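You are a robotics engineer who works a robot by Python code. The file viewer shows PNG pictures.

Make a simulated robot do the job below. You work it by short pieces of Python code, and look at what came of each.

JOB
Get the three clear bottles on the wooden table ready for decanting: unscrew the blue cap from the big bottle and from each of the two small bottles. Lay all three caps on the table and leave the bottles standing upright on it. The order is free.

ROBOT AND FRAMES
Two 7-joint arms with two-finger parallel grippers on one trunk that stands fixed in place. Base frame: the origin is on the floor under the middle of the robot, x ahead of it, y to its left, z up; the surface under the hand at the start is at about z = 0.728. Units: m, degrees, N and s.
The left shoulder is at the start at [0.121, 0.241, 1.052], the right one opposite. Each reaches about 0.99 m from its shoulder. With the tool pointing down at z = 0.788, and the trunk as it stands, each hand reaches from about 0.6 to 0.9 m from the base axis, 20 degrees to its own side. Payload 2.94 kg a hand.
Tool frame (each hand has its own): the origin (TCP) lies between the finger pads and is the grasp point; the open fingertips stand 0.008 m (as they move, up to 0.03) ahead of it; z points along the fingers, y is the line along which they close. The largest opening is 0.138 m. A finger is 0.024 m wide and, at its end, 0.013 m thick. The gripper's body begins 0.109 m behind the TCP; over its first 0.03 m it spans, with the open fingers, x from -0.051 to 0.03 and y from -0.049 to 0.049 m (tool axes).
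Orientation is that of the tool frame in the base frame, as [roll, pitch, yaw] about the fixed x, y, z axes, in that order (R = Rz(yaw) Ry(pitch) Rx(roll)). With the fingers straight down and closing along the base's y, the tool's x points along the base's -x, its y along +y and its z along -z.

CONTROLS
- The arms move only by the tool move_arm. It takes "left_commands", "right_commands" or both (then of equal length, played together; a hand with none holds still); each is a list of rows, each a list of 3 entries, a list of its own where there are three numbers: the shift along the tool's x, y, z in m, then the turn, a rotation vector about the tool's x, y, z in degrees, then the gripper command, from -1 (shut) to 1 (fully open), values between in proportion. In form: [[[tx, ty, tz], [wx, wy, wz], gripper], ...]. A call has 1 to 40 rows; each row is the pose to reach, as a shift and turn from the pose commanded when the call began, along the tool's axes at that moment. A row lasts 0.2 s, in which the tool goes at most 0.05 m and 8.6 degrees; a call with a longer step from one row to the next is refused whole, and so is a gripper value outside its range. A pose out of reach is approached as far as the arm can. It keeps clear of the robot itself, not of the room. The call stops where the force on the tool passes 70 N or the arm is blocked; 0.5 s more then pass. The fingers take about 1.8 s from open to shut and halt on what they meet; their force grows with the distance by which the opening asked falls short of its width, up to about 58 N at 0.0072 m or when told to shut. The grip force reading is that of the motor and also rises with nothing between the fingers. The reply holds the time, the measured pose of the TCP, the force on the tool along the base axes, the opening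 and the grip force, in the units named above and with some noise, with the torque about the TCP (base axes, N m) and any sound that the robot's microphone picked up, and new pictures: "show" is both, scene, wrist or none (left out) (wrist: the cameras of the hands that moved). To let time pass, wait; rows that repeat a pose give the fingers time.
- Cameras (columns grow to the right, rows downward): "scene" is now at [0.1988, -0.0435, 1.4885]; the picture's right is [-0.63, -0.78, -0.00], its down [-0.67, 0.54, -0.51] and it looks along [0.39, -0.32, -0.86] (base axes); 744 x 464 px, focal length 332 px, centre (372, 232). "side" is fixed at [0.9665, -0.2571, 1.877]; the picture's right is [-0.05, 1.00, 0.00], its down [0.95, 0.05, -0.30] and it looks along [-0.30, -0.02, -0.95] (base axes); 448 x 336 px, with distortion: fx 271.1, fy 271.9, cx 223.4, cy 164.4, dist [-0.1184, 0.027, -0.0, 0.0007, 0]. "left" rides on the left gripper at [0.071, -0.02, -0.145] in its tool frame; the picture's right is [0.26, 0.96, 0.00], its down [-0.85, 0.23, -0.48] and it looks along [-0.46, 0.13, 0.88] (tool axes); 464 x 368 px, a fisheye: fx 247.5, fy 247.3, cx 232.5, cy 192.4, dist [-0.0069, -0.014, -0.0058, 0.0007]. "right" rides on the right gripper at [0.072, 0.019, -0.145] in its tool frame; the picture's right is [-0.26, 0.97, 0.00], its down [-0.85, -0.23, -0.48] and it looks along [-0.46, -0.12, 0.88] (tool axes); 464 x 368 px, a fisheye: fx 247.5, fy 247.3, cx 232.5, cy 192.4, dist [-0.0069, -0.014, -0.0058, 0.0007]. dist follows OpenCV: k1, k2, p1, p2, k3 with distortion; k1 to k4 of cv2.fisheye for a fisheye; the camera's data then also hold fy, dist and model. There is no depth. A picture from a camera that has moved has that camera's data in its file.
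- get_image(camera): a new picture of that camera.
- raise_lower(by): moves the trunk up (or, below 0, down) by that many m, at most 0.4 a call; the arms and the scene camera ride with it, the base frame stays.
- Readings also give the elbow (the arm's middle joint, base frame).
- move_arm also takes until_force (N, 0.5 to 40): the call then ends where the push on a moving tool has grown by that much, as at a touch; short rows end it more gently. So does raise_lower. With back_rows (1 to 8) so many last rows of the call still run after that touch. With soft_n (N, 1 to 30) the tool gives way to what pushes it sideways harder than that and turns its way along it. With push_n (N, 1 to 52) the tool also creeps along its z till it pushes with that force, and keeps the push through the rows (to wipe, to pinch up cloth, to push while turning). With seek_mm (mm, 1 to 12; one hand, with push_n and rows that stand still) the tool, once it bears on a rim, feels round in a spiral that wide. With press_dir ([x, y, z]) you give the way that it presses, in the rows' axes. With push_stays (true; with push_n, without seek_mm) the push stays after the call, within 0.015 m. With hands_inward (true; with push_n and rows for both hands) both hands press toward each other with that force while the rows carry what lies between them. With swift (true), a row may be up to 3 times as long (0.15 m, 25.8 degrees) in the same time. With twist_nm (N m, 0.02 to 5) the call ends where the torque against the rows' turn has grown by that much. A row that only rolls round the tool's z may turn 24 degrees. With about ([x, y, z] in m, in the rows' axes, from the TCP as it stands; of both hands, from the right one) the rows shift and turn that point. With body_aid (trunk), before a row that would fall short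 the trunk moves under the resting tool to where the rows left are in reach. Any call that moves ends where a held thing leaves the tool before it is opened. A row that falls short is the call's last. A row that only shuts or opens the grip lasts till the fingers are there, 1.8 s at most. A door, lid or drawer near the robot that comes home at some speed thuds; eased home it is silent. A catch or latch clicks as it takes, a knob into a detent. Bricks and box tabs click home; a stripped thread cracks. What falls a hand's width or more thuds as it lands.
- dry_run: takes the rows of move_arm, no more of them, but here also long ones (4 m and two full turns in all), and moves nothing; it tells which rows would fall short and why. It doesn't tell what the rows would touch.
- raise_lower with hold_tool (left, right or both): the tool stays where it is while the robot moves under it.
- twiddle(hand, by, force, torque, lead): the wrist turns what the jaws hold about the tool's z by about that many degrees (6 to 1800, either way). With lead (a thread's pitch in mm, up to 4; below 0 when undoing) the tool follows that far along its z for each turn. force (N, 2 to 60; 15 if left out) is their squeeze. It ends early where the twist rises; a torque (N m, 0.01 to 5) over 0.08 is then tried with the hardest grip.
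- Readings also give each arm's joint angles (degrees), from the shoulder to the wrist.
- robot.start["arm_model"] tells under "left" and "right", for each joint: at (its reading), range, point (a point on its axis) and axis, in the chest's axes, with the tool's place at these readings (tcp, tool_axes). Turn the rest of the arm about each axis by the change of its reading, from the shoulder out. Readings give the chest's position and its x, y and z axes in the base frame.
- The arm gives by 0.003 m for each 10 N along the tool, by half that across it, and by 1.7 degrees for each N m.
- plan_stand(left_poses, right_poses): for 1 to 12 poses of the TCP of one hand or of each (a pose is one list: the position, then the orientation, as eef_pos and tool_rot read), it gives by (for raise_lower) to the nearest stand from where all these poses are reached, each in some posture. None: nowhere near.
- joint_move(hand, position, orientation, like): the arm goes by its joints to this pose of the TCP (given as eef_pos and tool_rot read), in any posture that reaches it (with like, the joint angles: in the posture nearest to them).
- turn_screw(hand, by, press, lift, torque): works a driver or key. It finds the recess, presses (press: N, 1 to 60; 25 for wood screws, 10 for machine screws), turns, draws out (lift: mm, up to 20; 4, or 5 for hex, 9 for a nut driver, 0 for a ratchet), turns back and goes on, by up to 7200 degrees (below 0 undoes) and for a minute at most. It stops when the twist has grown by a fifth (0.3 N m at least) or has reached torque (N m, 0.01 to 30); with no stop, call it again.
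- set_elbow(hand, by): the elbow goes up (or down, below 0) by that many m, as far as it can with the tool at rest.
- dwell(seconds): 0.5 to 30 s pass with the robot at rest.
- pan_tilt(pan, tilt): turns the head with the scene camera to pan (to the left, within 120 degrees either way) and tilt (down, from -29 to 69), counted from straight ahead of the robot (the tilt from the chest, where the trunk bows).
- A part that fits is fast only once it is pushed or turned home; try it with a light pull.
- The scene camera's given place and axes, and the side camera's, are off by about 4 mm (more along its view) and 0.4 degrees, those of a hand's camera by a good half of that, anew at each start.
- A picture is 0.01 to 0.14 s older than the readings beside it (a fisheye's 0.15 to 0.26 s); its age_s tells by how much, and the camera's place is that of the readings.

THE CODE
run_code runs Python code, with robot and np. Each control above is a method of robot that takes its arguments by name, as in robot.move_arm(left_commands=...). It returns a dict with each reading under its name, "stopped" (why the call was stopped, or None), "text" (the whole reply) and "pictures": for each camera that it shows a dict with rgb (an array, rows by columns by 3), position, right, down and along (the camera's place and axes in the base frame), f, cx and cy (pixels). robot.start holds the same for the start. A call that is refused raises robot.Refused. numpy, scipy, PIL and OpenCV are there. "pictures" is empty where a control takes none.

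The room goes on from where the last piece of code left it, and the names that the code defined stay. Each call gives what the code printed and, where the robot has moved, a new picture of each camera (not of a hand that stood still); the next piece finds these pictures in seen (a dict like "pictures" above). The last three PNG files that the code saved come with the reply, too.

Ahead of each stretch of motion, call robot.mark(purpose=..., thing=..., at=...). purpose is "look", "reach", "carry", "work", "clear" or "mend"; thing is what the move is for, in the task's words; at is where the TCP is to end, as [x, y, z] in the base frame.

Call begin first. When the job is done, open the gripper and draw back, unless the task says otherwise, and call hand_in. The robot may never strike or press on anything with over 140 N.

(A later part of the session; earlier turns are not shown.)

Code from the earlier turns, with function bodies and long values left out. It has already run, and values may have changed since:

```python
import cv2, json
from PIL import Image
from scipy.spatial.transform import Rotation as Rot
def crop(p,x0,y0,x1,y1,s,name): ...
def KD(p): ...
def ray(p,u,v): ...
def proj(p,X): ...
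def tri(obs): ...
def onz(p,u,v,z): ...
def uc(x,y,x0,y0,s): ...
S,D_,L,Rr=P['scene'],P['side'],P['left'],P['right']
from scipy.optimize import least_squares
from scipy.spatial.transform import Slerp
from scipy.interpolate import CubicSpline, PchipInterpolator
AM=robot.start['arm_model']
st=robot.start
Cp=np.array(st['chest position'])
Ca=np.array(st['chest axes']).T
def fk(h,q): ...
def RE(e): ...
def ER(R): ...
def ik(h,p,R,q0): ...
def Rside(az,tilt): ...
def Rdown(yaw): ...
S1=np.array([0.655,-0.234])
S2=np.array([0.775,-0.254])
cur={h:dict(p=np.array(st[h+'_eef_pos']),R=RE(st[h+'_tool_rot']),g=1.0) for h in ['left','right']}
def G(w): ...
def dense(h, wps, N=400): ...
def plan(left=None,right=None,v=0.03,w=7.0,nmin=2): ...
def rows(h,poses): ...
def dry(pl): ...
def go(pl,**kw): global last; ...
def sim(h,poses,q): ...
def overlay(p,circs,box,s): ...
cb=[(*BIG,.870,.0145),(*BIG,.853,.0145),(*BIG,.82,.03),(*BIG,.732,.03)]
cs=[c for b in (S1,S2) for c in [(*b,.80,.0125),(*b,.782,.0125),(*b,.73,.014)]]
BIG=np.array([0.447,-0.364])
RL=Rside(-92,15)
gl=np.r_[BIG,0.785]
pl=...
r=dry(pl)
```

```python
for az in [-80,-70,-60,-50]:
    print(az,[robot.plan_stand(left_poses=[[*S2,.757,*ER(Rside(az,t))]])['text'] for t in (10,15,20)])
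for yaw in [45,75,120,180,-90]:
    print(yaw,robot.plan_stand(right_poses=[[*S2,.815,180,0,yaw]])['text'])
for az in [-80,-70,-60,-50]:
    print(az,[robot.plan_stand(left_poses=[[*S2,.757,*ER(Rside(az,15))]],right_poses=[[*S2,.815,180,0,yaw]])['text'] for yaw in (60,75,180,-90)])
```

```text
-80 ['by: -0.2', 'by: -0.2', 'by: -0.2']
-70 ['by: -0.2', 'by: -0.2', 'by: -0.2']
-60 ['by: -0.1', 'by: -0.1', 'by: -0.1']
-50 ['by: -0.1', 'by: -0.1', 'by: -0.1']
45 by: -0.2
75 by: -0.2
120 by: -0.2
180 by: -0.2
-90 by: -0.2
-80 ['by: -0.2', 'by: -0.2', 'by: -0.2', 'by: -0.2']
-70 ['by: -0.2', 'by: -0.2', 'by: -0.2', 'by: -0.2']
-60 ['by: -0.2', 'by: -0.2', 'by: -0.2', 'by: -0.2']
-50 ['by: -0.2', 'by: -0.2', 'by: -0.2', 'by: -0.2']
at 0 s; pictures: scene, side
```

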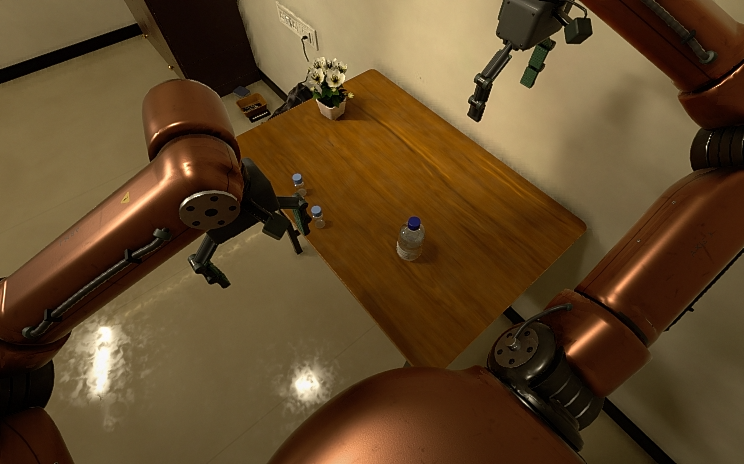

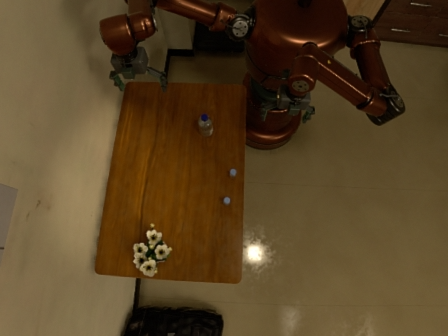

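```python
Lp=[pl['left'][9],pl['left'][-1],(gl,RL,0),(gl-0.1*RL[:,2],RL,0),(np.r_[S1,.757]-0.08*Rside(-75,15)[:,2],Rside(-75,15),0),(np.r_[S1,.757],Rside(-75,15),0),(np.r_[S2,.757]-0.08*Rside(-70,15)[:,2],Rside(-70,15),0),(np.r_[S2,.757],Rside(-70,15),0)]
Rp=[pl['right'][9],pl['right'][-1],(np.r_[BIG,.885],Rdown(75),0),(np.r_[BIG,.95],Rdown(75),0),(np.r_[S1,.9],Rdown(75),0),(np.r_[S1,.815],Rdown(75),0),(np.r_[S2,.9],Rdown(75),0),(np.r_[S2,.815],Rdown(75),0)]
r=dry({'left':Lp,'right':Rp})
r=dry({'right':Rp[:3]+[(np.r_[BIG,.885],Rdown(75+a),0) for a in range(30,331,30)]})
```

```text
right hand would fall short: row 5, 6, 7, 8 (row 5: joint 1, 2 at its end (1 is at the shoulder); short by 0.029 m and 0.0 degrees; another posture of the arm reaches the last pose; with body_aid the robot looks for a place from which the rows are in reach)
right hand would fall short: row 13, 14 (row 13: joint 2, 7 at its end (1 is at the shoulder); short by 0.002 m and 26.0 degrees; another posture of the arm reaches the last pose; with body_aid the robot looks for a place from which the rows are in reach)
at 0 s; pictures: scene, side
```

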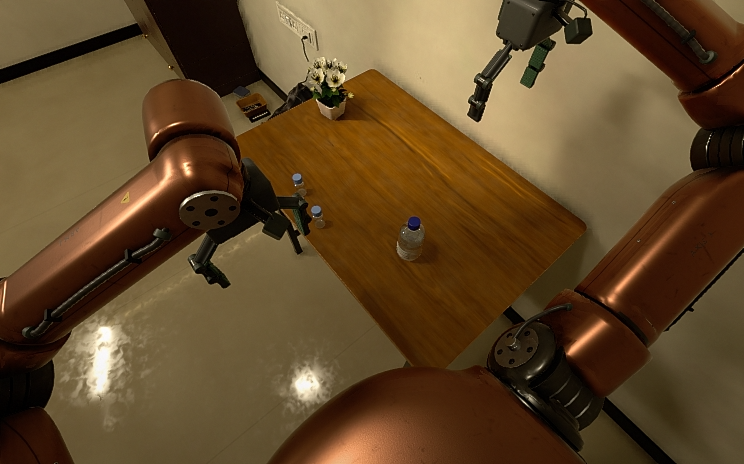

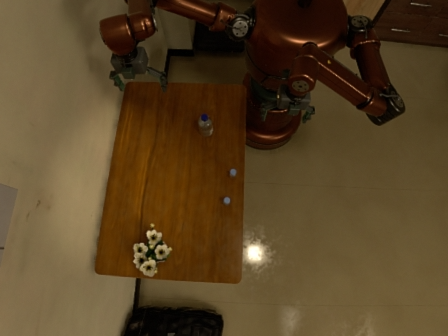

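```python
for y0 in [50,70,90]:
    Rp=[(np.r_[S2,.88],Rdown(y0),0),(np.r_[S2,.815],Rdown(y0),0)]
    r=dry({'right':Rp+[(np.r_[S2,.815],Rdown(y0+a),0) for a in range(30,331,30)]})
    r=dry({'right':Rp+[(np.r_[S2+[0,-.1],.76],Rdown(y0),0),(np.r_[S1,.88],Rdown(y0+15),0),(np.r_[S1,.815],Rdown(y0+15),0),(np.r_[S1+[0,-.1],.76],Rdown(y0+15),0),(np.r_[BIG,.95],Rdown(y0+15),0),(np.r_[BIG,.885],Rdown(y0+15),0),(np.r_[0.56,-.42,.76],Rdown(y0+15),0)]})
RL=Rside(-68,15); gl=np.r_[S2,0.757]
pl=plan(left=[(gl-0.16*RL[:,2]+[0,0,0.045],None,None),(gl-0.075*RL[:,2],RL,G(0.065))],right=[(np.r_[S2,0.87],Rdown(60),G(0.05))])
r=dry(pl)
ql=sim('left',pl['left'],st['left_joint angles']);qr=sim('right',pl['right'],st['right_joint angles'])
```

```text
right hand would fall short: row 1, 2, 3, 4, 5, 6, 7, 8, 9, 10, 11, 12, 13 (row 1: joint 1, 2 at its end (1 is at the shoulder); short by 0.139 m and 36.0 degrees; another posture of the arm reaches the last pose; with body_aid the robot looks for a place from which the rows are in reach)
right hand would fall short: row 1, 2, 3, 4, 5, 6 (row 1: joint 1, 2 at its end (1 is at the shoulder); short by 0.139 m and 36.0 degrees; another posture of the arm reaches the last pose; with body_aid the robot looks for a place from which the rows are in reach)
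right hand would fall short: row 1, 2, 3, 4, 5, 6, 7, 8, 9, 10, 11, 12, 13 (row 1: joint 1, 2 at its end (1 is at the shoulder); short by 0.138 m and 30.0 degrees; another posture of the arm reaches the last pose; with body_aid the robot looks for a place from which the rows are in reach)
right hand would fall short: row 1, 2, 3, 4, 5, 6 (row 1: joint 1, 2 at its end (1 is at the shoulder); short by 0.138 m and 30.0 degrees; another posture of the arm reaches the last pose; with body_aid the robot looks for a place from which the rows are in reach)
right hand would fall short: row 1, 2, 3, 4, 5, 6, 7, 8, 9, 10, 11, 12, 13 (row 1: joint 1, 2 at its end (1 is at the shoulder); short by 0.139 m and 26.0 degrees; another posture of the arm reaches the last pose; with body_aid the robot looks for a place from which the rows are in reach)
right hand would fall short: row 1, 2, 3, 4, 5, 6 (row 1: joint 1, 2 at its end (1 is at the shoulder); short by 0.139 m and 26.0 degrees; another posture of the arm reaches the last pose; with body_aid the robot looks for a place from which the rows are in reach)
right hand would fall short: row 15, 16, 17, 18, 19, 20 (row 15: joint 1, 2 at its end (1 is at the shoulder); short by 0.025 m and 6.0 degrees; another posture of the arm reaches the last pose; with body_aid the robot looks for a place from which the rows are in reach)
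[ 0.517 -0.063  0.996] [ 104.   30.  -45.  106.  105. -114.  105.] [0.494 0.266 1.097] 0.0
[ 0.535 -0.064  0.986] [ 101.   31.  -45.  104.  103. -111.  105.] [0.494 0.276 1.083] 0.0
[ 0.556 -0.065  0.975] [  99.   32.  -44.  102.  102. -108.  106.] [0.494 0.286 1.067] 0.0
[ 0.577 -0.067  0.963] [  96.   32.  -43.   99.  101. -105.  107.] [0.493 0.295 1.051] 0.0
[ 0.595 -0.069  0.952] [  94.   33.  -42.   97.  100. -102.  108.] [0.492 0.302 1.036] 0.0
[ 0.614 -0.072  0.94 ] [ 91.  33. -41.  95.  99. -98. 109.] [0.49  0.309 1.02 ] 0.0
[ 0.631 -0.075  0.928] [ 88.  33. -41.  93.  98. -95. 110.] [0.488 0.314 1.004] 0.0
[ 0.647 -0.079  0.916] [ 86.  33. -40.  91.  97. -91. 112.] [0.484 0.319 0.987] 0.0
[ 0.661 -0.083  0.904] [ 83.  32. -39.  90.  96. -87. 114.] [0.48  0.323 0.971] 0.0
[ 0.675 -0.088  0.893] [ 80.  32. -38.  89.  95. -83. 116.] [0.476 0.326 0.954] 0.0
[ 0.687 -0.093  0.88 ] [ 78.  31. -37.  89.  94. -79. 119.] [0.47  0.329 0.935] 0.0
[ 0.698 -0.099  0.868] [ 75.  31. -36.  89.  93. -74. 122.] [0.463 0.331 0.917] 0.0
[ 0.708 -0.105  0.856] [ 72.  30. -35.  89.  91. -70. 125.] [0.455 0.332 0.898] 0.0
[ 0.717 -0.11   0.844] [ 69.  29. -35.  89.  89. -65. 128.] [0.446 0.333 0.879] 0.0
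[ 0.725 -0.119  0.831] [ 66.  28. -34.  90.  86. -60. 133.] [0.437 0.33  0.859] 0.0
[ 0.732 -0.131  0.819] [ 63.  26. -35.  90.  82. -55. 137.] [0.427 0.323 0.84 ] 0.0
[ 0.738 -0.147  0.806] [ 60.  23. -35.  90.  78. -49. 142.] [0.416 0.311 0.82 ] 0.0
[ 0.743 -0.164  0.793] [ 58.  20. -36.  89.  72. -44. 148.] [0.404 0.296 0.801] 0.0
[ 0.746 -0.179  0.782] [ 56.  17. -36.  88.  66. -40. 153.] [0.392 0.279 0.784] 0.0
[ 0.748 -0.187  0.776] [ 54.  15. -36.  88.  62. -38. 156.] [0.385 0.268 0.774] 0.0
[ 0.465 -0.556  1.081] [  43.  112.    0.  100.  119. -114.   26.] [ 0.144 -0.591  1.183] 0.0
[ 0.48  -0.542  1.071] [  57.  105.   -9.  102.  115. -115.   37.] [ 0.174 -0.6    1.152] 0.0259
[ 0.496 -0.525  1.06 ] [  64.  102.  -17.  103.  114. -115.   46.] [ 0.192 -0.599  1.143] 0.0225
[ 0.514 -0.508  1.048] [  70.   99.  -23.  104.  112. -115.   55.] [ 0.21  -0.597  1.136] 0.0159
[ 0.531 -0.492  1.037] [  73.   97.  -27.  105.  111. -115.   64.] [ 0.228 -0.594  1.13 ] 0.0094
[ 0.548 -0.475  1.025] [  76.   94.  -30.  105.  109. -115.   72.] [ 0.247 -0.589  1.123] 0.0042
[ 0.565 -0.459  1.013] [  77.   90.  -32.  105.  107. -115.   80.] [ 0.266 -0.583  1.115] 0.0008
[ 0.582 -0.442  1.001] [  78.   87.  -34.  104.  105. -115.   89.] [ 0.286 -0.576  1.107] 0.0
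[ 0.599 -0.425  0.99 ] [  79.   84.  -36.  103.  103. -114.   96.] [ 0.305 -0.567  1.099] 0.0
[ 0.616 -0.409  0.979] [  80.   80.  -37.  102.  101. -114.  104.] [ 0.323 -0.558  1.091] 0.0
[ 0.633 -0.392  0.967] [  81.   77.  -39.  100.   99. -113.  111.] [ 0.341 -0.546  1.084] 0.0
[ 0.65  -0.376  0.955] [  82.   74.  -41.   98.   97. -112.  118.] [ 0.357 -0.534  1.077] 0.0
[ 0.668 -0.359  0.943] [  83.   70.  -43.   96.   95. -112.  125.] [ 0.374 -0.52   1.071] 0.0
[ 0.684 -0.342  0.932] [  84.   67.  -44.   94.   93. -111.  132.] [ 0.39  -0.506  1.065] 0.0
[ 0.702 -0.325  0.92 ] [  85.   64.  -46.   91.   91. -110.  138.] [ 0.405 -0.489  1.059] 0.0
[ 0.718 -0.309  0.909] [  86.   60.  -47.   87.   89. -109.  144.] [ 0.419 -0.472  1.053] 0.0
[ 0.736 -0.292  0.897] [  87.   57.  -49.   84.   87. -108.  150.] [ 0.433 -0.453  1.048] 0.0
[ 0.753 -0.276  0.885] [  88.   53.  -50.   79.   85. -107.  155.] [ 0.446 -0.433  1.044] 0.0
[ 0.767 -0.262  0.875] [  89.   50.  -51.   75.   83. -106.  159.] [ 0.456 -0.415  1.041] 0.0
[ 0.775 -0.254  0.87 ] [  89.   48.  -52.   73.   83. -105.  162.] [ 0.461 -0.404  1.039] 0.0
at 0 s; pictures: scene, side
```

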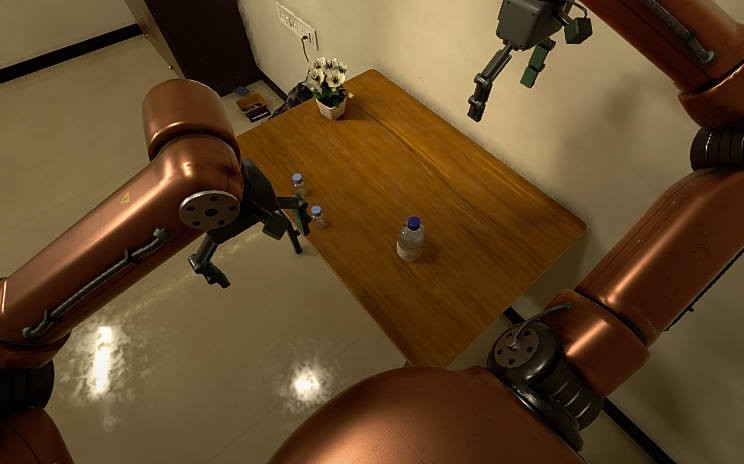

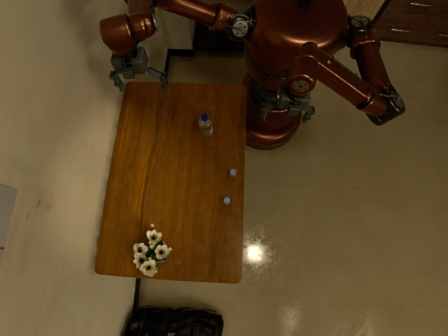

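```python
for via in [[0.50,-0.55,0.93],[0.55,-0.54,0.90],[0.60,-0.55,0.88],[0.52,-0.56,0.87]]:
    pl=plan(right=[(via,None,None),(np.r_[S2,0.87],Rdown(65),G(0.05))])
    print(via,len(pl['right'])); r=dry(pl)
for via in [[0.50,-0.55,0.93],[0.55,-0.50,0.93]]:
    Rp=[(np.array(via),Rdown(140),0),(np.r_[BIG,.93],Rdown(80),0),(np.r_[BIG,.885],Rdown(80),0),(np.r_[BIG,.92],Rdown(80),0),(np.r_[.56,-.42,.9],Rdown(80),0),(np.r_[.56,-.42,.76],Rdown(80),0),(np.r_[S1,.87],Rdown(80),0),(np.r_[S2,.87],Rdown(80),0)]
    r=dry({'right':Rp})
Rp=[(np.r_[BIG,.93],Rdown(80),0),(np.r_[BIG,.885],Rdown(80),0),(np.r_[BIG,.92],Rdown(80),0),(np.r_[.56,-.42,.9],Rdown(80),0),(np.r_[.56,-.42,.76],Rdown(80),0),(np.r_[S1,.87],Rdown(80),0),(np.r_[S2,.87],Rdown(80),0)]
r=dry({'right':Rp})
```

```text
[0.5, -0.55, 0.93] 23
every row is in reach
[0.55, -0.54, 0.9] 22
every row is in reach
[0.6, -0.55, 0.88] 23
right hand would fall short: row 17, 18, 19, 20, 21, 22, 23 (row 17: joint 1, 2 at its end (1 is at the shoulder); short by 0.026 m and 4.0 degrees; another posture of the arm reaches the last pose; with body_aid the robot looks for a place from which the rows are in reach)
[0.52, -0.56, 0.87] 24
every row is in reach
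every row is in reach
every row is in reach
right hand would fall short: row 6, 7 (row 6: joint 1, 2 at its end (1 is at the shoulder); short by 0.037 m and 0.0 degrees; another posture of the arm reaches the last pose; with body_aid the robot looks for a place from which the rows are in reach)
at 0 s; pictures: scene, side
```

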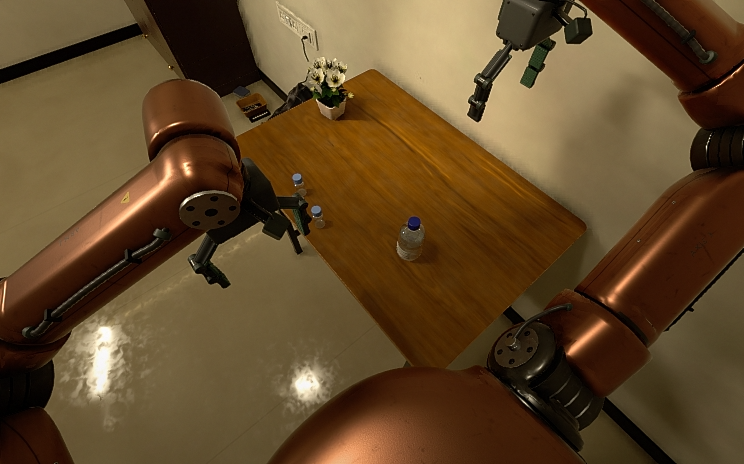

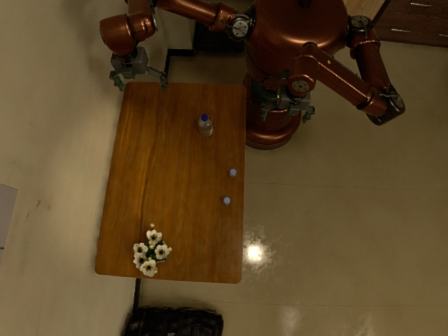

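```python
RL=Rside(-68,12); gl=np.r_[S2,0.756]
pl=plan(left=[(gl-0.16*RL[:,2]+[0,0,0.045],None,None),(gl-0.075*RL[:,2],RL,G(0.06))],right=[([0.50,-0.545,0.935],None,None),(np.r_[S2,0.865],Rdown(65),G(0.05))])
r=dry(pl)
for y0 in [45,55,65]:
    pr=plan(right=[([0.50,-0.545,0.935],None,None),(np.r_[S2,0.865],Rdown(y0),G(0.05))])['right']
    print(y0,len(pr))
    r=dry({'right':pr+[(np.r_[S2,.815],Rdown(y0+a),0) for a in range(0,331,30)]})
y0=65
r=dry({'right':pl['right']+[(np.r_[S2+[0,-.1],.76],Rdown(y0),0),(np.r_[S1,.88],Rdown(y0+15),0),(np.r_[S1,.815],Rdown(y0+15),0),(np.r_[S1+[0,-.1],.76],Rdown(y0+15),0),(np.r_[BIG,.95],Rdown(y0+15),0),(np.r_[BIG,.885],Rdown(y0+15),0),(np.r_[0.56,-.42,.76],Rdown(y0+15),0)]})
r=dry({'left':pl['left']+[(gl,RL,0)]})
```

```text
every row is in reach
45 23
right hand would fall short: row 35 (row 35: joint 6, 7 at its end (1 is at the shoulder); short by 0.002 m and 27.0 degrees; another posture of the arm reaches the last pose; with body_aid the robot looks for a place from which the rows are in reach)
55 23
every row is in reach
65 22
right hand would fall short: row 33, 34 (row 33: joint 3, 7 at its end (1 is at the shoulder); short by 0.002 m and 19.0 degrees; another posture of the arm reaches the last pose; with body_aid the robot looks for a place from which the rows are in reach)
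every row is in reach
every row is in reach
at 0 s; pictures: scene, side
```

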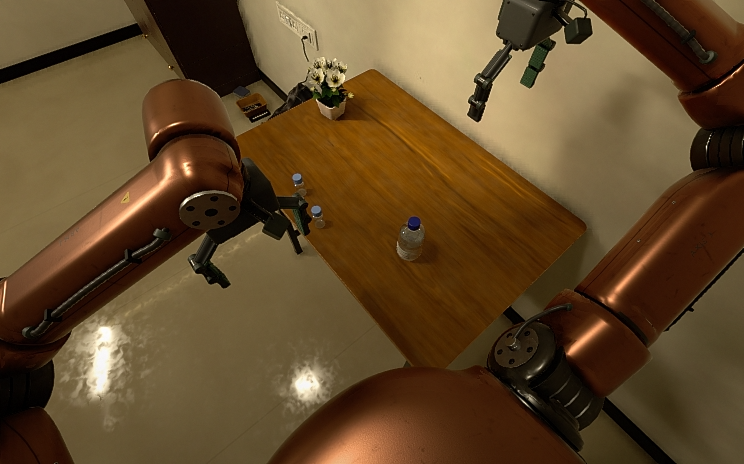

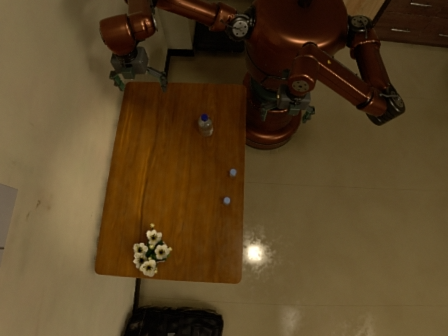

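```python
pl=plan(left=[(gl-0.16*RL[:,2]+[0,0,0.045],None,None),(gl-0.075*RL[:,2],RL,G(0.06))],right=[([0.495,-0.548,0.93],None,None),(np.r_[S2,0.865],Rdown(58),G(0.05))])
r=dry(pl)
if 'every row is in reach' in r['text']:
    robot.mark(purpose='reach',thing='far small bottle and its blue cap',at=[float(S2[0]),float(S2[1]),0.865])
    r=go(pl)
```

```text
every row is in reach
t: 5.3
left_eef_pos: [0.749, -0.1854, 0.7712]
left_tool_rot: [179.8, -78.0, -67.9]
left_ft_force: [1.1, 0.0, -0.9]
left_torque: [-0.01, 0.01, 0.02]
left_gripper_width: 0.0611
left_grip_force: 0.1
left_joint angles: [58.6, 21.5, -46.6, 87.0, 68.9, -24.6, 159.2]
left_elbow: [0.4058, 0.3003, 0.8044]
right_eef_pos: [0.7774, -0.2529, 0.865]
right_tool_rot: [-179.8, 0.1, 58.2]
right_ft_force: [0.6, 0.3, -0.3]
right_torque: [-0.03, -0.03, -0.02]
right_gripper_width: 0.0501
right_grip_force: 0.0
right_joint angles: [90.1, 48.8, -54.3, 72.5, 83.9, -103.9, 163.3]
right_elbow: [0.4634, -0.4024, 1.043]
left joints allow a turn about the tool's z of: [360.0, -40.0]
right joints allow a turn about the tool's z of: [10.0, -330.0]
trunk travel left (down, up): [-0.205, 0.529]
chest position: [0.0766, -0.0015, 1.0336]
chest axes: [[0.9774, 0.0, -0.2112], [0.0, 1.0, 0.0002], [0.2112, -0.0002, 0.9774]]
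head pan, tilt: [-39.2, 59.4]
at 5 s; pictures: scene, right, left, side
```

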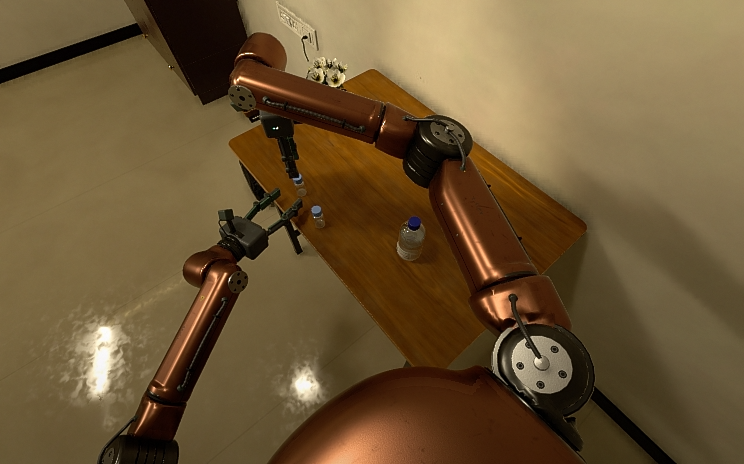

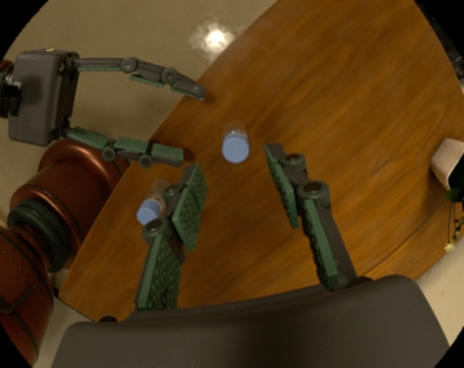

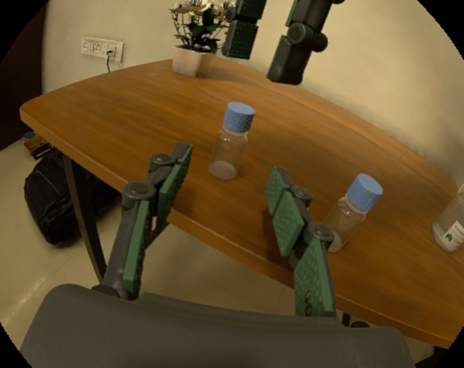

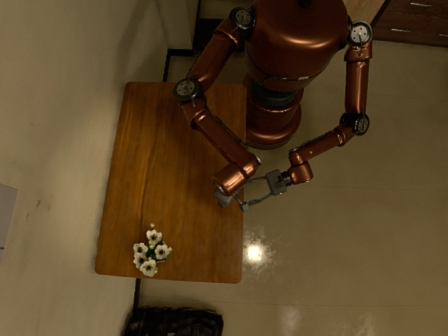

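```python
def snap(cam,n=3):
    ims=[];ps=[]
    for i in range(n):
        r=robot.get_image(camera=cam); p=r['pictures'][cam]; ims.append(p['rgb'].astype(float)); ps.append(p)
    p=dict(p); p['rgb']=np.mean(ims,0).astype(np.uint8)
    for k in ['position','right','down','along']: p[k]=np.mean([q[k] for q in ps],0)
    p['r']=r
    return p
L1=snap('left');R1=snap('right'); print(R1['r']['text'])
print(cur['left']['p'],cur['right']['p'])
cs=[c for b in (S1,S2) for c in [(*b,.80,.0125),(*b,.784,.0125),(*b,.729,.014)]]
Image.fromarray(overlay(L1,cs,(170,10,400,270),5)).save('a.png')
Image.fromarray(overlay(R1,cs,(120,60,330,260),6)).save('b.png')
```

```text
taken
[ 0.7475 -0.186   0.7716] [ 0.775 -0.254  0.865]
at 5 s; pictures: a.png, b.png
```

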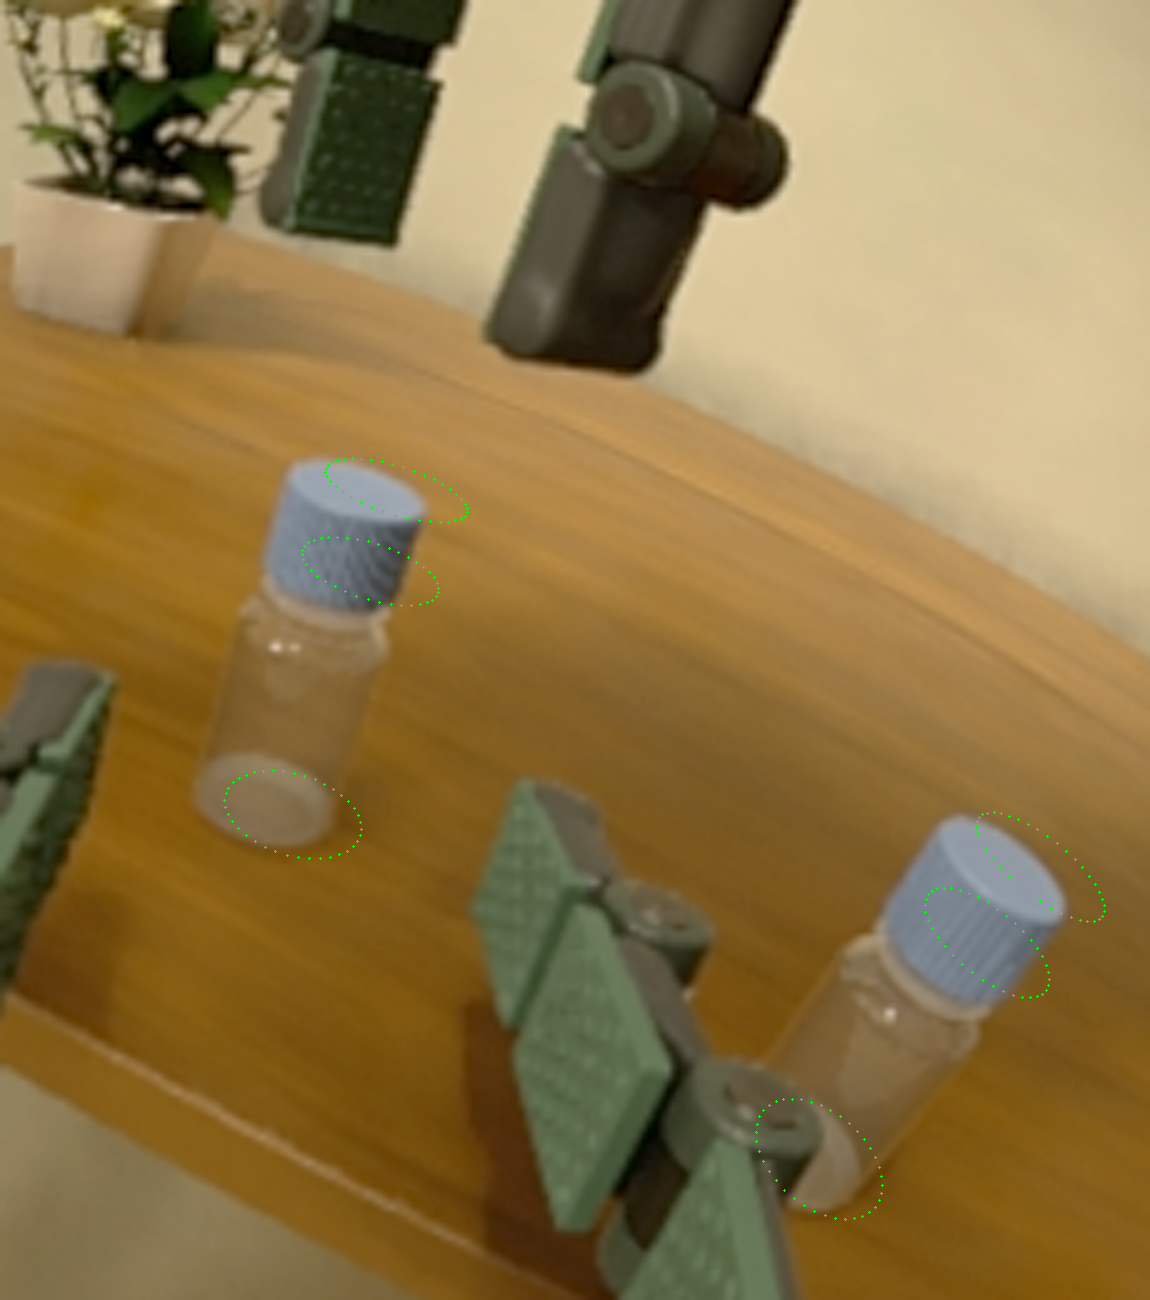

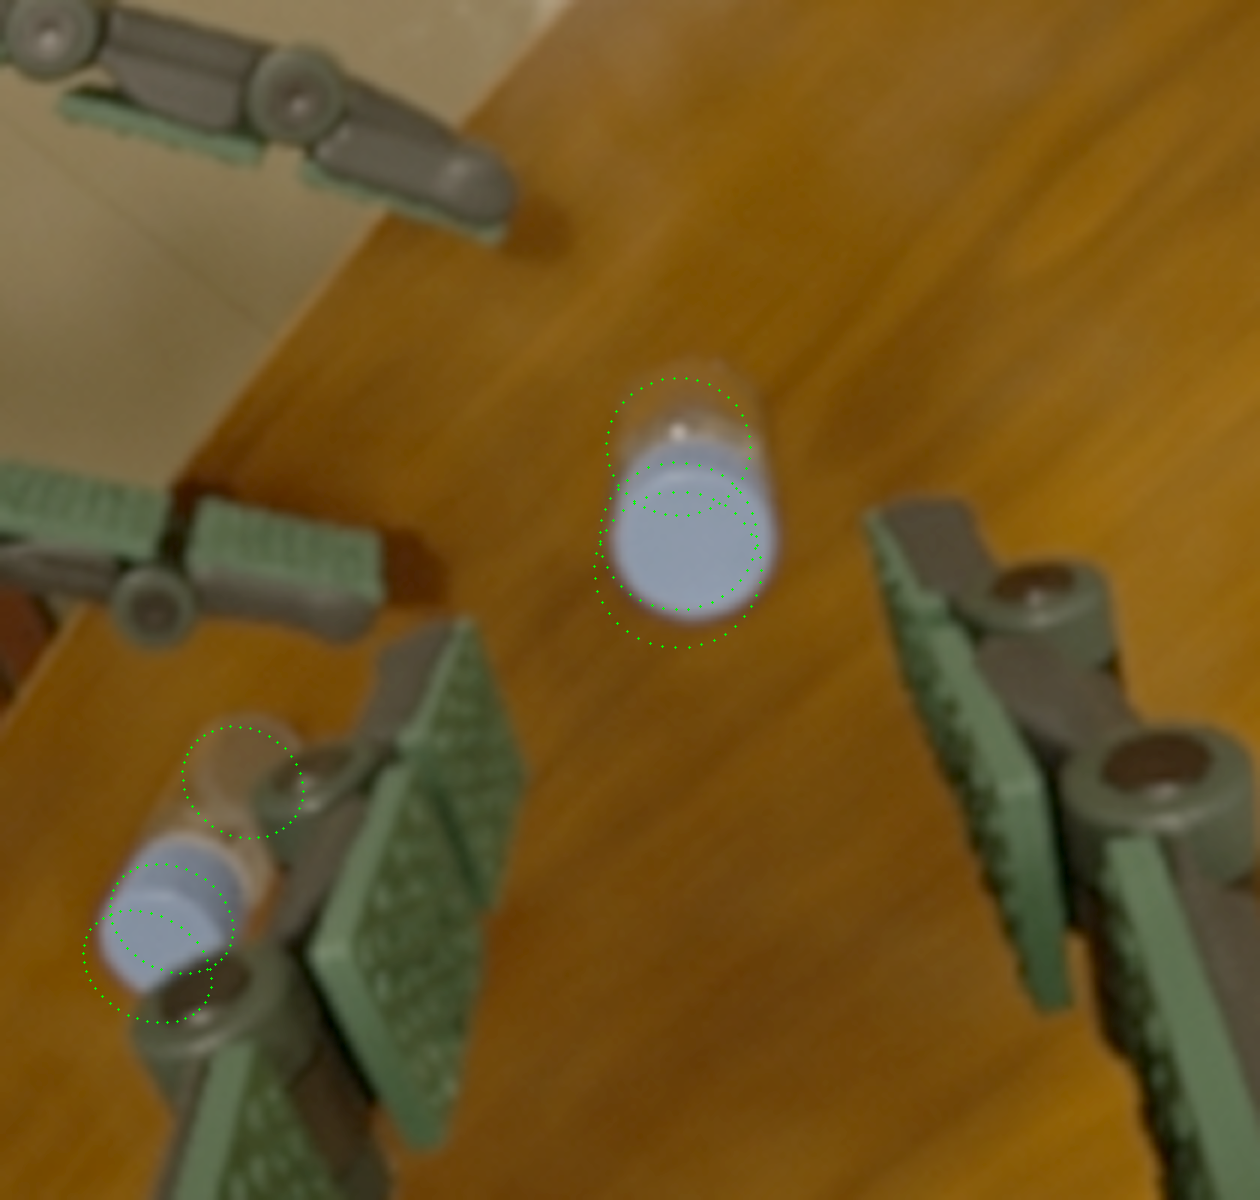

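```python
ul=lambda x,y:uc(x,y,170,10,5); ur=lambda x,y:uc(x,y,120,60,6)
print('S2 top',tri([(L1,*ul(357,490)),(R1,*ur(693,545))]))
print('S1 top',tri([(L1,*ul(1001,871)),(R1,*ur(163,942))]))
print('S2 base',onz(L1,*ul(263,799),0.73),onz(R1,*ur(693,425),0.73))
# pad corners
print('L finger +x side tip top corner',tri([(L1,*ul(114,679)),(R1,*ur(500,243))]))
print('L finger -x side tip top corner',tri([(L1,*ul(518,781)),(R1,*ur(380,597))]))
print('R far finger tip corner',tri([(L1,*ul(291,232)),(R1,*ur(866,514))]))
print('R near finger tip corner',tri([(L1,*ul(484,332)),(R1,*ur(470,620))]))
for h in ['left','right']:
    p=np.array(last[h+'_eef_pos']);R=RE(last[h+'_tool_rot']);w=last[h+'_gripper_width']
    print(h,[ (p+R@[0.011,s*w/2,0.027]).round(4) for s in (-1,1)])
    c={'left':L1,'right':R1}[h]; print(' cam in tool',R.T@(c['position']-p), R.T@c['along'])
def intool(h,c,r):
    p=np.array(r[h+'_eef_pos']);R=RE(r[h+'_tool_rot']);c=dict(c)
    c['position']=R.T@(c['position']-p)
    for k in ['right','down','along']: c[k]=R.T@c[k]
    return c
def onax(p,u,v,ax,val):
    o,d=ray(p,u,v);return (o+d*(val-o[ax])/d[ax]).round(4)
Lt=intool('left',L1,last);Rt=intool('right',R1,last)
for uv in [(114,679),(518,781),(472,908),(572,885),(508,1030)]: print(onax(Lt,*ul(*uv),0,0.011),onax(Lt,*ul(*uv),2,0.027),onax(Lt,*ul(*uv),1,0.0305))
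for uv in [(866,514),(470,620),(527,768),(412,745),(492,910)]: print(onax(Rt,*ur(*uv),0,0.011),onax(Rt,*ur(*uv),2,0.028),onax(Rt,*ur(*uv),1,-0.025))
```

```text
S2 top (array([ 0.7802, -0.2529,  0.7979]), [array([ 1.4, -0.1]), array([ 0.4, -1.2])])
S1 top (array([ 0.6597, -0.2339,  0.796 ]), [array([ 0.6, -0.1]), array([ 0.3, -0.4])])
S2 base [ 0.7813 -0.2522  0.73  ] [ 0.7805 -0.2529  0.73  ]
L finger +x side tip top corner (array([ 0.7913, -0.2012,  0.7756]), [array([1.7, 0. ]), array([ 0.3, -1.3])])
L finger -x side tip top corner (array([ 0.7326, -0.2252,  0.7758]), [array([ 2.2, -0.2]), array([ 0.6, -1.6])])
R far finger tip corner (array([ 0.8066, -0.2564,  0.8364]), [array([ 0.7, -0. ]), array([ 0.2, -0.7])])
R near finger tip corner (array([ 0.7627, -0.2301,  0.8365]), [array([ 0.8, -0.1]), array([ 0.3, -0.7])])
left [array([ 0.7881, -0.2006,  0.7763]), array([ 0.7314, -0.2234,  0.7764])]
 cam in tool [ 0.0709 -0.0199 -0.1451] [-0.4598  0.1226  0.8795]
right [array([ 0.7618, -0.2303,  0.8381]), array([ 0.8044, -0.2567,  0.8379])]
 cam in tool [ 0.071   0.0184 -0.1451] [-0.4613 -0.1242  0.8785]
[ 0.011  -0.0344  0.027 ] [ 0.011  -0.0344  0.027 ] [ 0.279   0.0305 -0.7431]
[0.011  0.0279 0.0272] [0.0111 0.0278 0.027 ] [0.0077 0.0305 0.0367]
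[ 0.011   0.0148 -0.02  ] [-0.0115  0.0279  0.027 ] [-0.016   0.0305  0.0364]
[ 0.011   0.0301 -0.0063] [-0.0034  0.0421  0.027 ] [ 0.0105  0.0305 -0.0051]
[ 0.011   0.0157 -0.045 ] [-0.032   0.0413  0.027 ] [-0.0138  0.0305 -0.0035]
[0.011  0.0266 0.0311] [0.0121 0.0265 0.028 ] [ 0.3875 -0.025  -1.0747]
[ 0.011  -0.025   0.0294] [ 0.0115 -0.0247  0.028 ] [ 0.011  -0.025   0.0294]
[ 0.011  -0.0129 -0.0177] [-0.0105 -0.0241  0.028 ] [-0.0123 -0.025   0.0317]
[ 0.011  -0.027  -0.0051] [-0.0032 -0.0378  0.028 ] [ 0.0137 -0.025  -0.0114]
[ 0.011  -0.0136 -0.0427] [-0.0304 -0.0358  0.028 ] [-0.0103 -0.025  -0.0064]
at 5 s; pictures: none, as the robot has not moved
```

```python
CORR={'left':np.array([0.0,0.003,0.0]),'right':np.array([-0.0007,-0.0009,0.0])}
def fix(h,c,r=None):
    r=r or last; c=dict(c); c['position']=c['position']+RE(r[h+'_tool_rot'])@CORR[h]; return c
L1c,R1c=fix('left',L1),fix('right',R1)
print('S2 top',tri([(L1c,*ul(357,490)),(R1c,*ur(693,545))]))
print('S1 top',tri([(L1c,*ul(1001,871)),(R1c,*ur(163,942))]))
print('S2 base',onz(L1c,*ul(263,799),0.73),onz(R1c,*ur(693,425),0.73))
print(tri([(L1c,*ul(114,679)),(R1c,*ur(500,243))]))
print(tri([(L1c,*ul(518,781)),(R1c,*ur(380,597))]))
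print(tri([(L1c,*ul(291,232)),(R1c,*ur(866,514))]))
print(tri([(L1c,*ul(484,332)),(R1c,*ur(470,620))]))
S2=tri([(L1c,*ul(357,490)),(R1c,*ur(693,545))])[0][:2]; S1=tri([(L1c,*ul(1001,871)),(R1c,*ur(163,942))])[0][:2]
cs=[c for b in (S1,S2) for c in [(*b,.7975,.012),(*b,.7815,.0122),(*b,.771,.014),(*b,.729,.014)]]
Image.fromarray(overlay(L1c,cs,(190,90,400,260),6)).save('a.png')
```

```text
S2 top (array([ 0.7781, -0.2535,  0.7977]), [array([ 0.3, -0. ]), array([ 0.1, -0.2])])
S1 top (array([ 0.6578, -0.2341,  0.796 ]), [array([-0.2,  0. ]), array([-0.1,  0.1])])
S2 base [ 0.7785 -0.2533  0.73  ] [ 0.7793 -0.253   0.73  ]
(array([ 0.7893, -0.2018,  0.7754]), [array([ 0.4, -0. ]), array([ 0.1, -0.3])])
(array([ 0.7306, -0.2256,  0.7757]), [array([ 1.1, -0.1]), array([ 0.3, -0.8])])
(array([ 0.8046, -0.2571,  0.8362]), [array([-0.4,  0. ]), array([-0.1,  0.5])])
(array([ 0.7606, -0.2305,  0.8362]), [array([-0.4,  0. ]), array([-0.1,  0.4])])
at 5 s; pictures: a.png
```

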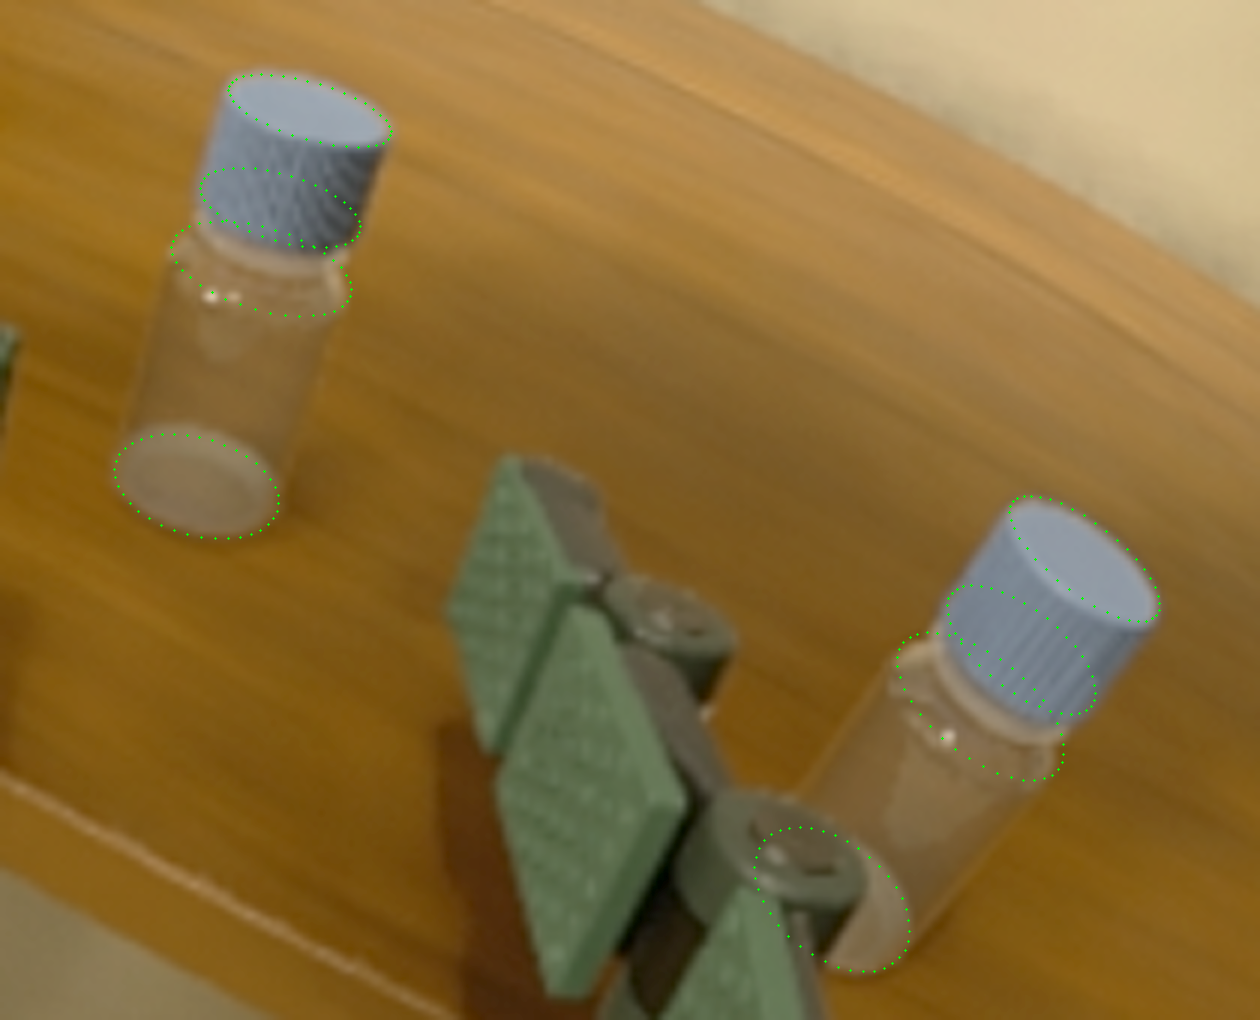

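```python
S2=np.array([0.7783,-0.2534]); S1=np.array([0.658,-0.2341])
cur['left']['p']=np.array([0.7489,-0.1858,0.7712]); cur['right']['p']=np.array([0.7769,-0.2532,0.865])
gl=np.r_[S2,0.753]-0.012*RL[:,2]
pl=plan(left=[(gl,RL,G(0.048))],right=[(np.r_[S2,0.8135],None,G(0.04))],v=0.016)
pl['left'].append((gl,RL,G(0.0225))); pl['right'].append(pl['right'][-1])
robot.mark(purpose='reach',thing='far small bottle and its blue cap',at=gl.tolist())
r=go(pl)
```

```text
t: 8.4
left_eef_pos: [0.7727, -0.2432, 0.7549]
left_tool_rot: [178.7, -78.0, -66.4]
left_ft_force: [0.0, 0.3, 0.3]
left_torque: [-0.01, 0.01, 0.0]
left_gripper_width: 0.0279
left_grip_force: 32.3
left_joint angles: [64.3, 13.3, -48.0, 73.2, 75.1, -21.8, 151.6]
left_elbow: [0.4183, 0.2409, 0.8191]
right_eef_pos: [0.7767, -0.2525, 0.8148]
right_tool_rot: [-179.9, 0.1, 58.2]
right_ft_force: [0.1, -0.7, -1.0]
right_torque: [-0.01, -0.01, -0.03]
right_gripper_width: 0.0411
right_grip_force: 0.1
right_joint angles: [86.3, 48.4, -56.2, 73.6, 82.3, -99.3, 163.5]
right_elbow: [0.4574, -0.4078, 1.0192]
left joints allow a turn about the tool's z of: [360.0, -50.0]
right joints allow a turn about the tool's z of: [10.0, -330.0]
trunk travel left (down, up): [-0.205, 0.529]
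chest position: [0.0766, -0.0015, 1.0338]
chest axes: [[0.9775, 0.0001, -0.211], [0.0, 1.0, 0.0002], [0.211, -0.0002, 0.9775]]
head pan, tilt: [-39.2, 59.4]
at 8 s; pictures: scene, right, left, side
```

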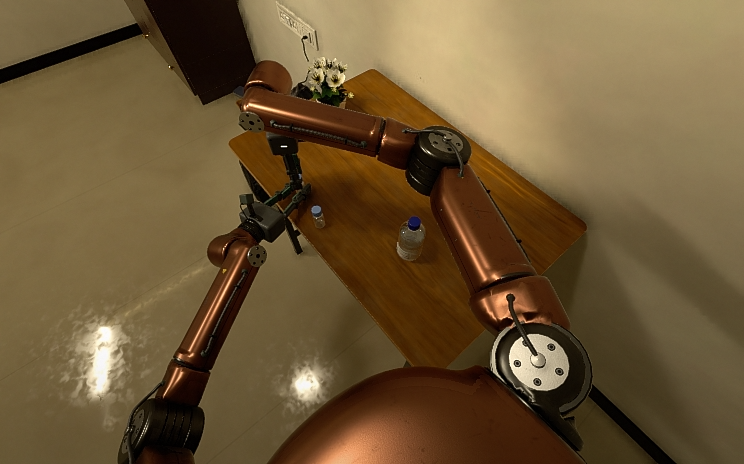

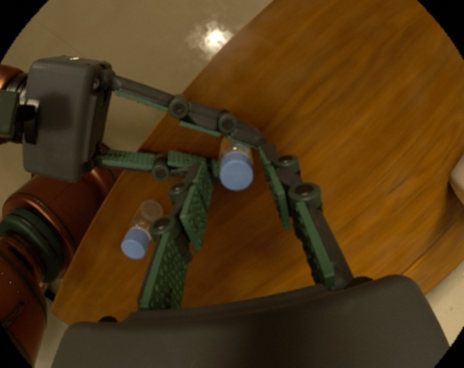

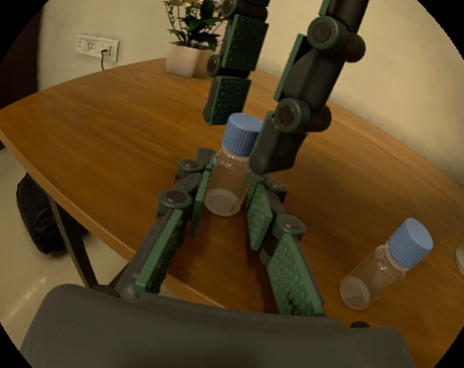

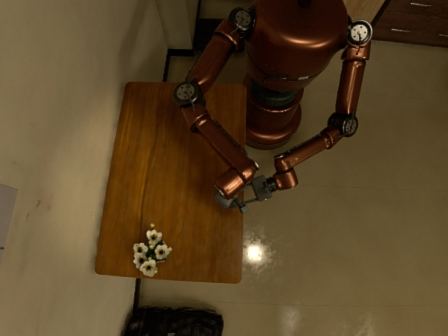

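```python
L2=fix('left',snap('left'));R2=fix('right',snap('right'))
print([robot.get_image(camera='right')['pictures']['right']['position'] for i in range(3)])
def tcp_from_cam(h,c): # c corrected
    off={'left':np.array([0.0709,-0.0195,-0.1451]),'right':np.array([0.0713,0.0191,-0.1455])}[h]+CORR[h]
    return c['position']-cur[h]['R']@off
print(tcp_from_cam('right',R2))
cs=[(*S2,.7975,.012),(*S2,.7805,.0122),(*S2,.729,.014)]
Image.fromarray(np.hstack([overlay(L2,cs,(190,90,300,220),6),overlay(R2,cs,(185,110,295,240),6)])).save('a.png')
```

```text
[array([ 0.8311, -0.2017,  0.9592]), array([ 0.8311, -0.2017,  0.9592]), array([ 0.8311, -0.2017,  0.9592])]
[ 0.7771 -0.252   0.8137]
at 8 s; pictures: a.png
```

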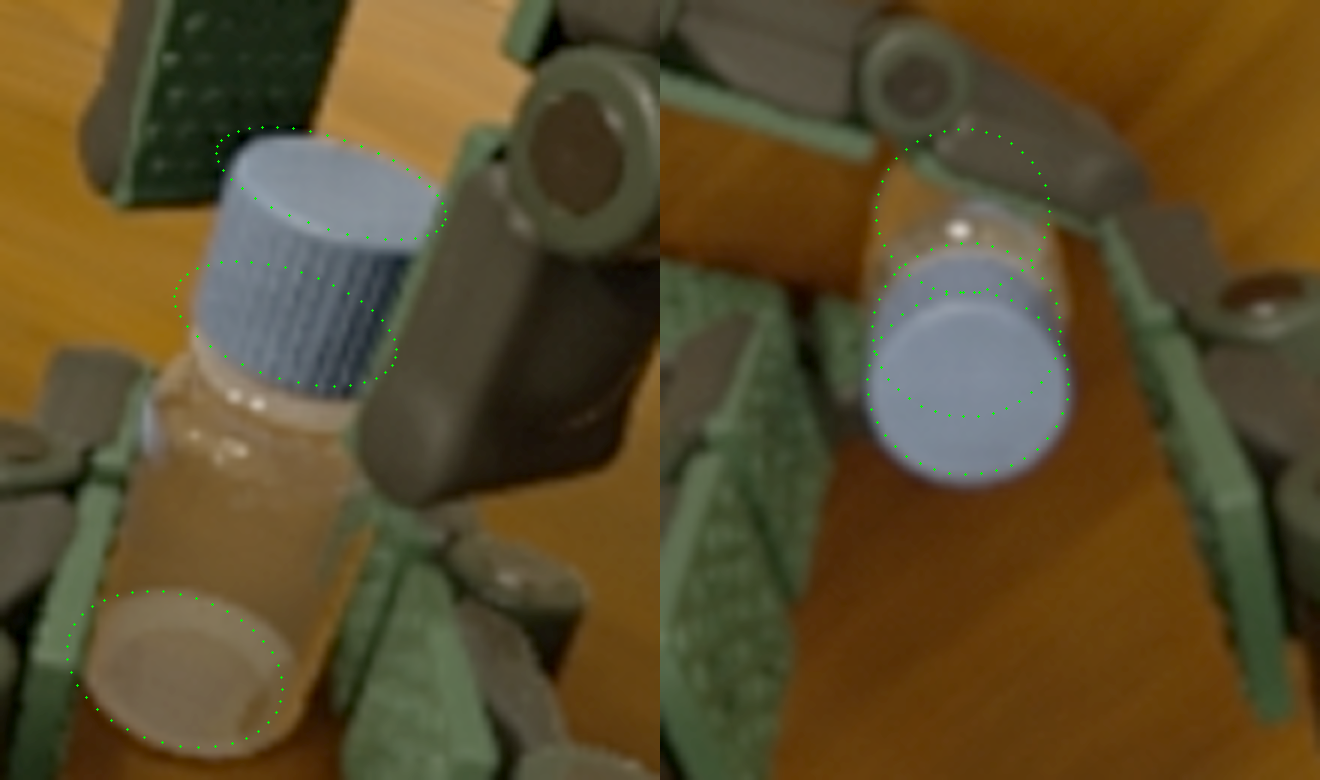

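```python
print(tri([(L2,*uc(337,187,190,90,6)),(R2,*uc(309,393,185,110,6))]))
# fixed tool-frame camera model
RT=dict(Rt); RT['position']=Rt['position']+CORR['right']
LT=dict(Lt); LT['position']=Lt['position']+CORR['left']
print(onax(RT,*uc(309,393,185,110,6),2,0.0165))
print(onax(RT,*uc(438,222,185,110,6),2,0.0295),onax(RT,*uc(108,312,185,110,6),2,0.0295),onax(RT,*uc(174,458,185,110,6),2,0.0295))
def toolpose(h,c):
    T={'left':LT,'right':RT}[h]
    R=np.stack([c[k] for k in ['right','down','along']],1)@np.stack([T[k] for k in ['right','down','along']],1).T
    return c['position']-R@T['position'],R
for h,c in [('left',L2),('right',R2)]:
    p,R=toolpose(h,c); print(p,ER(R))
```

```text
(array([ 0.7776, -0.2543,  0.7967]), [array([ 0.4, -0. ]), array([ 0.1, -0.3])])
[-0.0016  0.0008  0.0165]
[0.011  0.0208 0.0295] [ 0.0103 -0.0221  0.0295] [-0.0118 -0.0201  0.0295]
[ 0.7716 -0.2434  0.7553] [178.3355 -77.9624 -66.3002]
[ 0.7779 -0.2524  0.8142] [-179.9473    0.0434   58.1756]
at 8 s; pictures: none, as the robot has not moved
```

```python
def Rz(a): return Rot.from_euler('z',a,degrees=True).as_matrix()
p0=cur['right']['p']+cur['right']['R']@[-0.0013,0.0009,0.001]; R0=cur['right']['R']
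gc=G(0.0175)
ps=[(p0,R0,G(0.036)),(p0,R0,gc)]+[(p0,Rz(a)@R0,gc) for a in (3,8,16,26,38,50)]
robot.mark(purpose='work',thing='blue cap of the far small bottle',at=p0.tolist())
r=go({'right':ps})
```

```text
t: 11.3
left_eef_pos: [0.7729, -0.2432, 0.7549]
left_tool_rot: [179.5, -77.9, -67.6]
left_ft_force: [-0.5, -0.8, 0.1]
left_torque: [0.06, 0.01, 0.04]
left_gripper_width: 0.0279
left_grip_force: 32.2
left_joint angles: [64.5, 13.4, -48.1, 72.9, 76.2, -22.0, 150.5]
left_elbow: [0.4236, 0.2405, 0.8184]
right_eef_pos: [0.7781, -0.2544, 0.8139]
right_tool_rot: [179.9, 0.0, 108.0]
right_ft_force: [0.5, 0.4, 2.1]
right_torque: [-0.02, 0.04, -0.08]
right_gripper_width: 0.024
right_grip_force: 35.1
right_joint angles: [86.9, 49.0, -57.6, 73.8, 83.4, -98.1, 113.7]
right_elbow: [0.4578, -0.4082, 1.0261]
right joints allow a turn about the tool's z of: [60.0, -280.0]
trunk travel left (down, up): [-0.205, 0.529]
chest position: [0.0765, -0.0015, 1.034]
chest axes: [[0.9775, 0.0, -0.2108], [0.0, 1.0, 0.0002], [0.2108, -0.0002, 0.9775]]
head pan, tilt: [-39.2, 59.4]
at 11 s; pictures: scene, right, side
```

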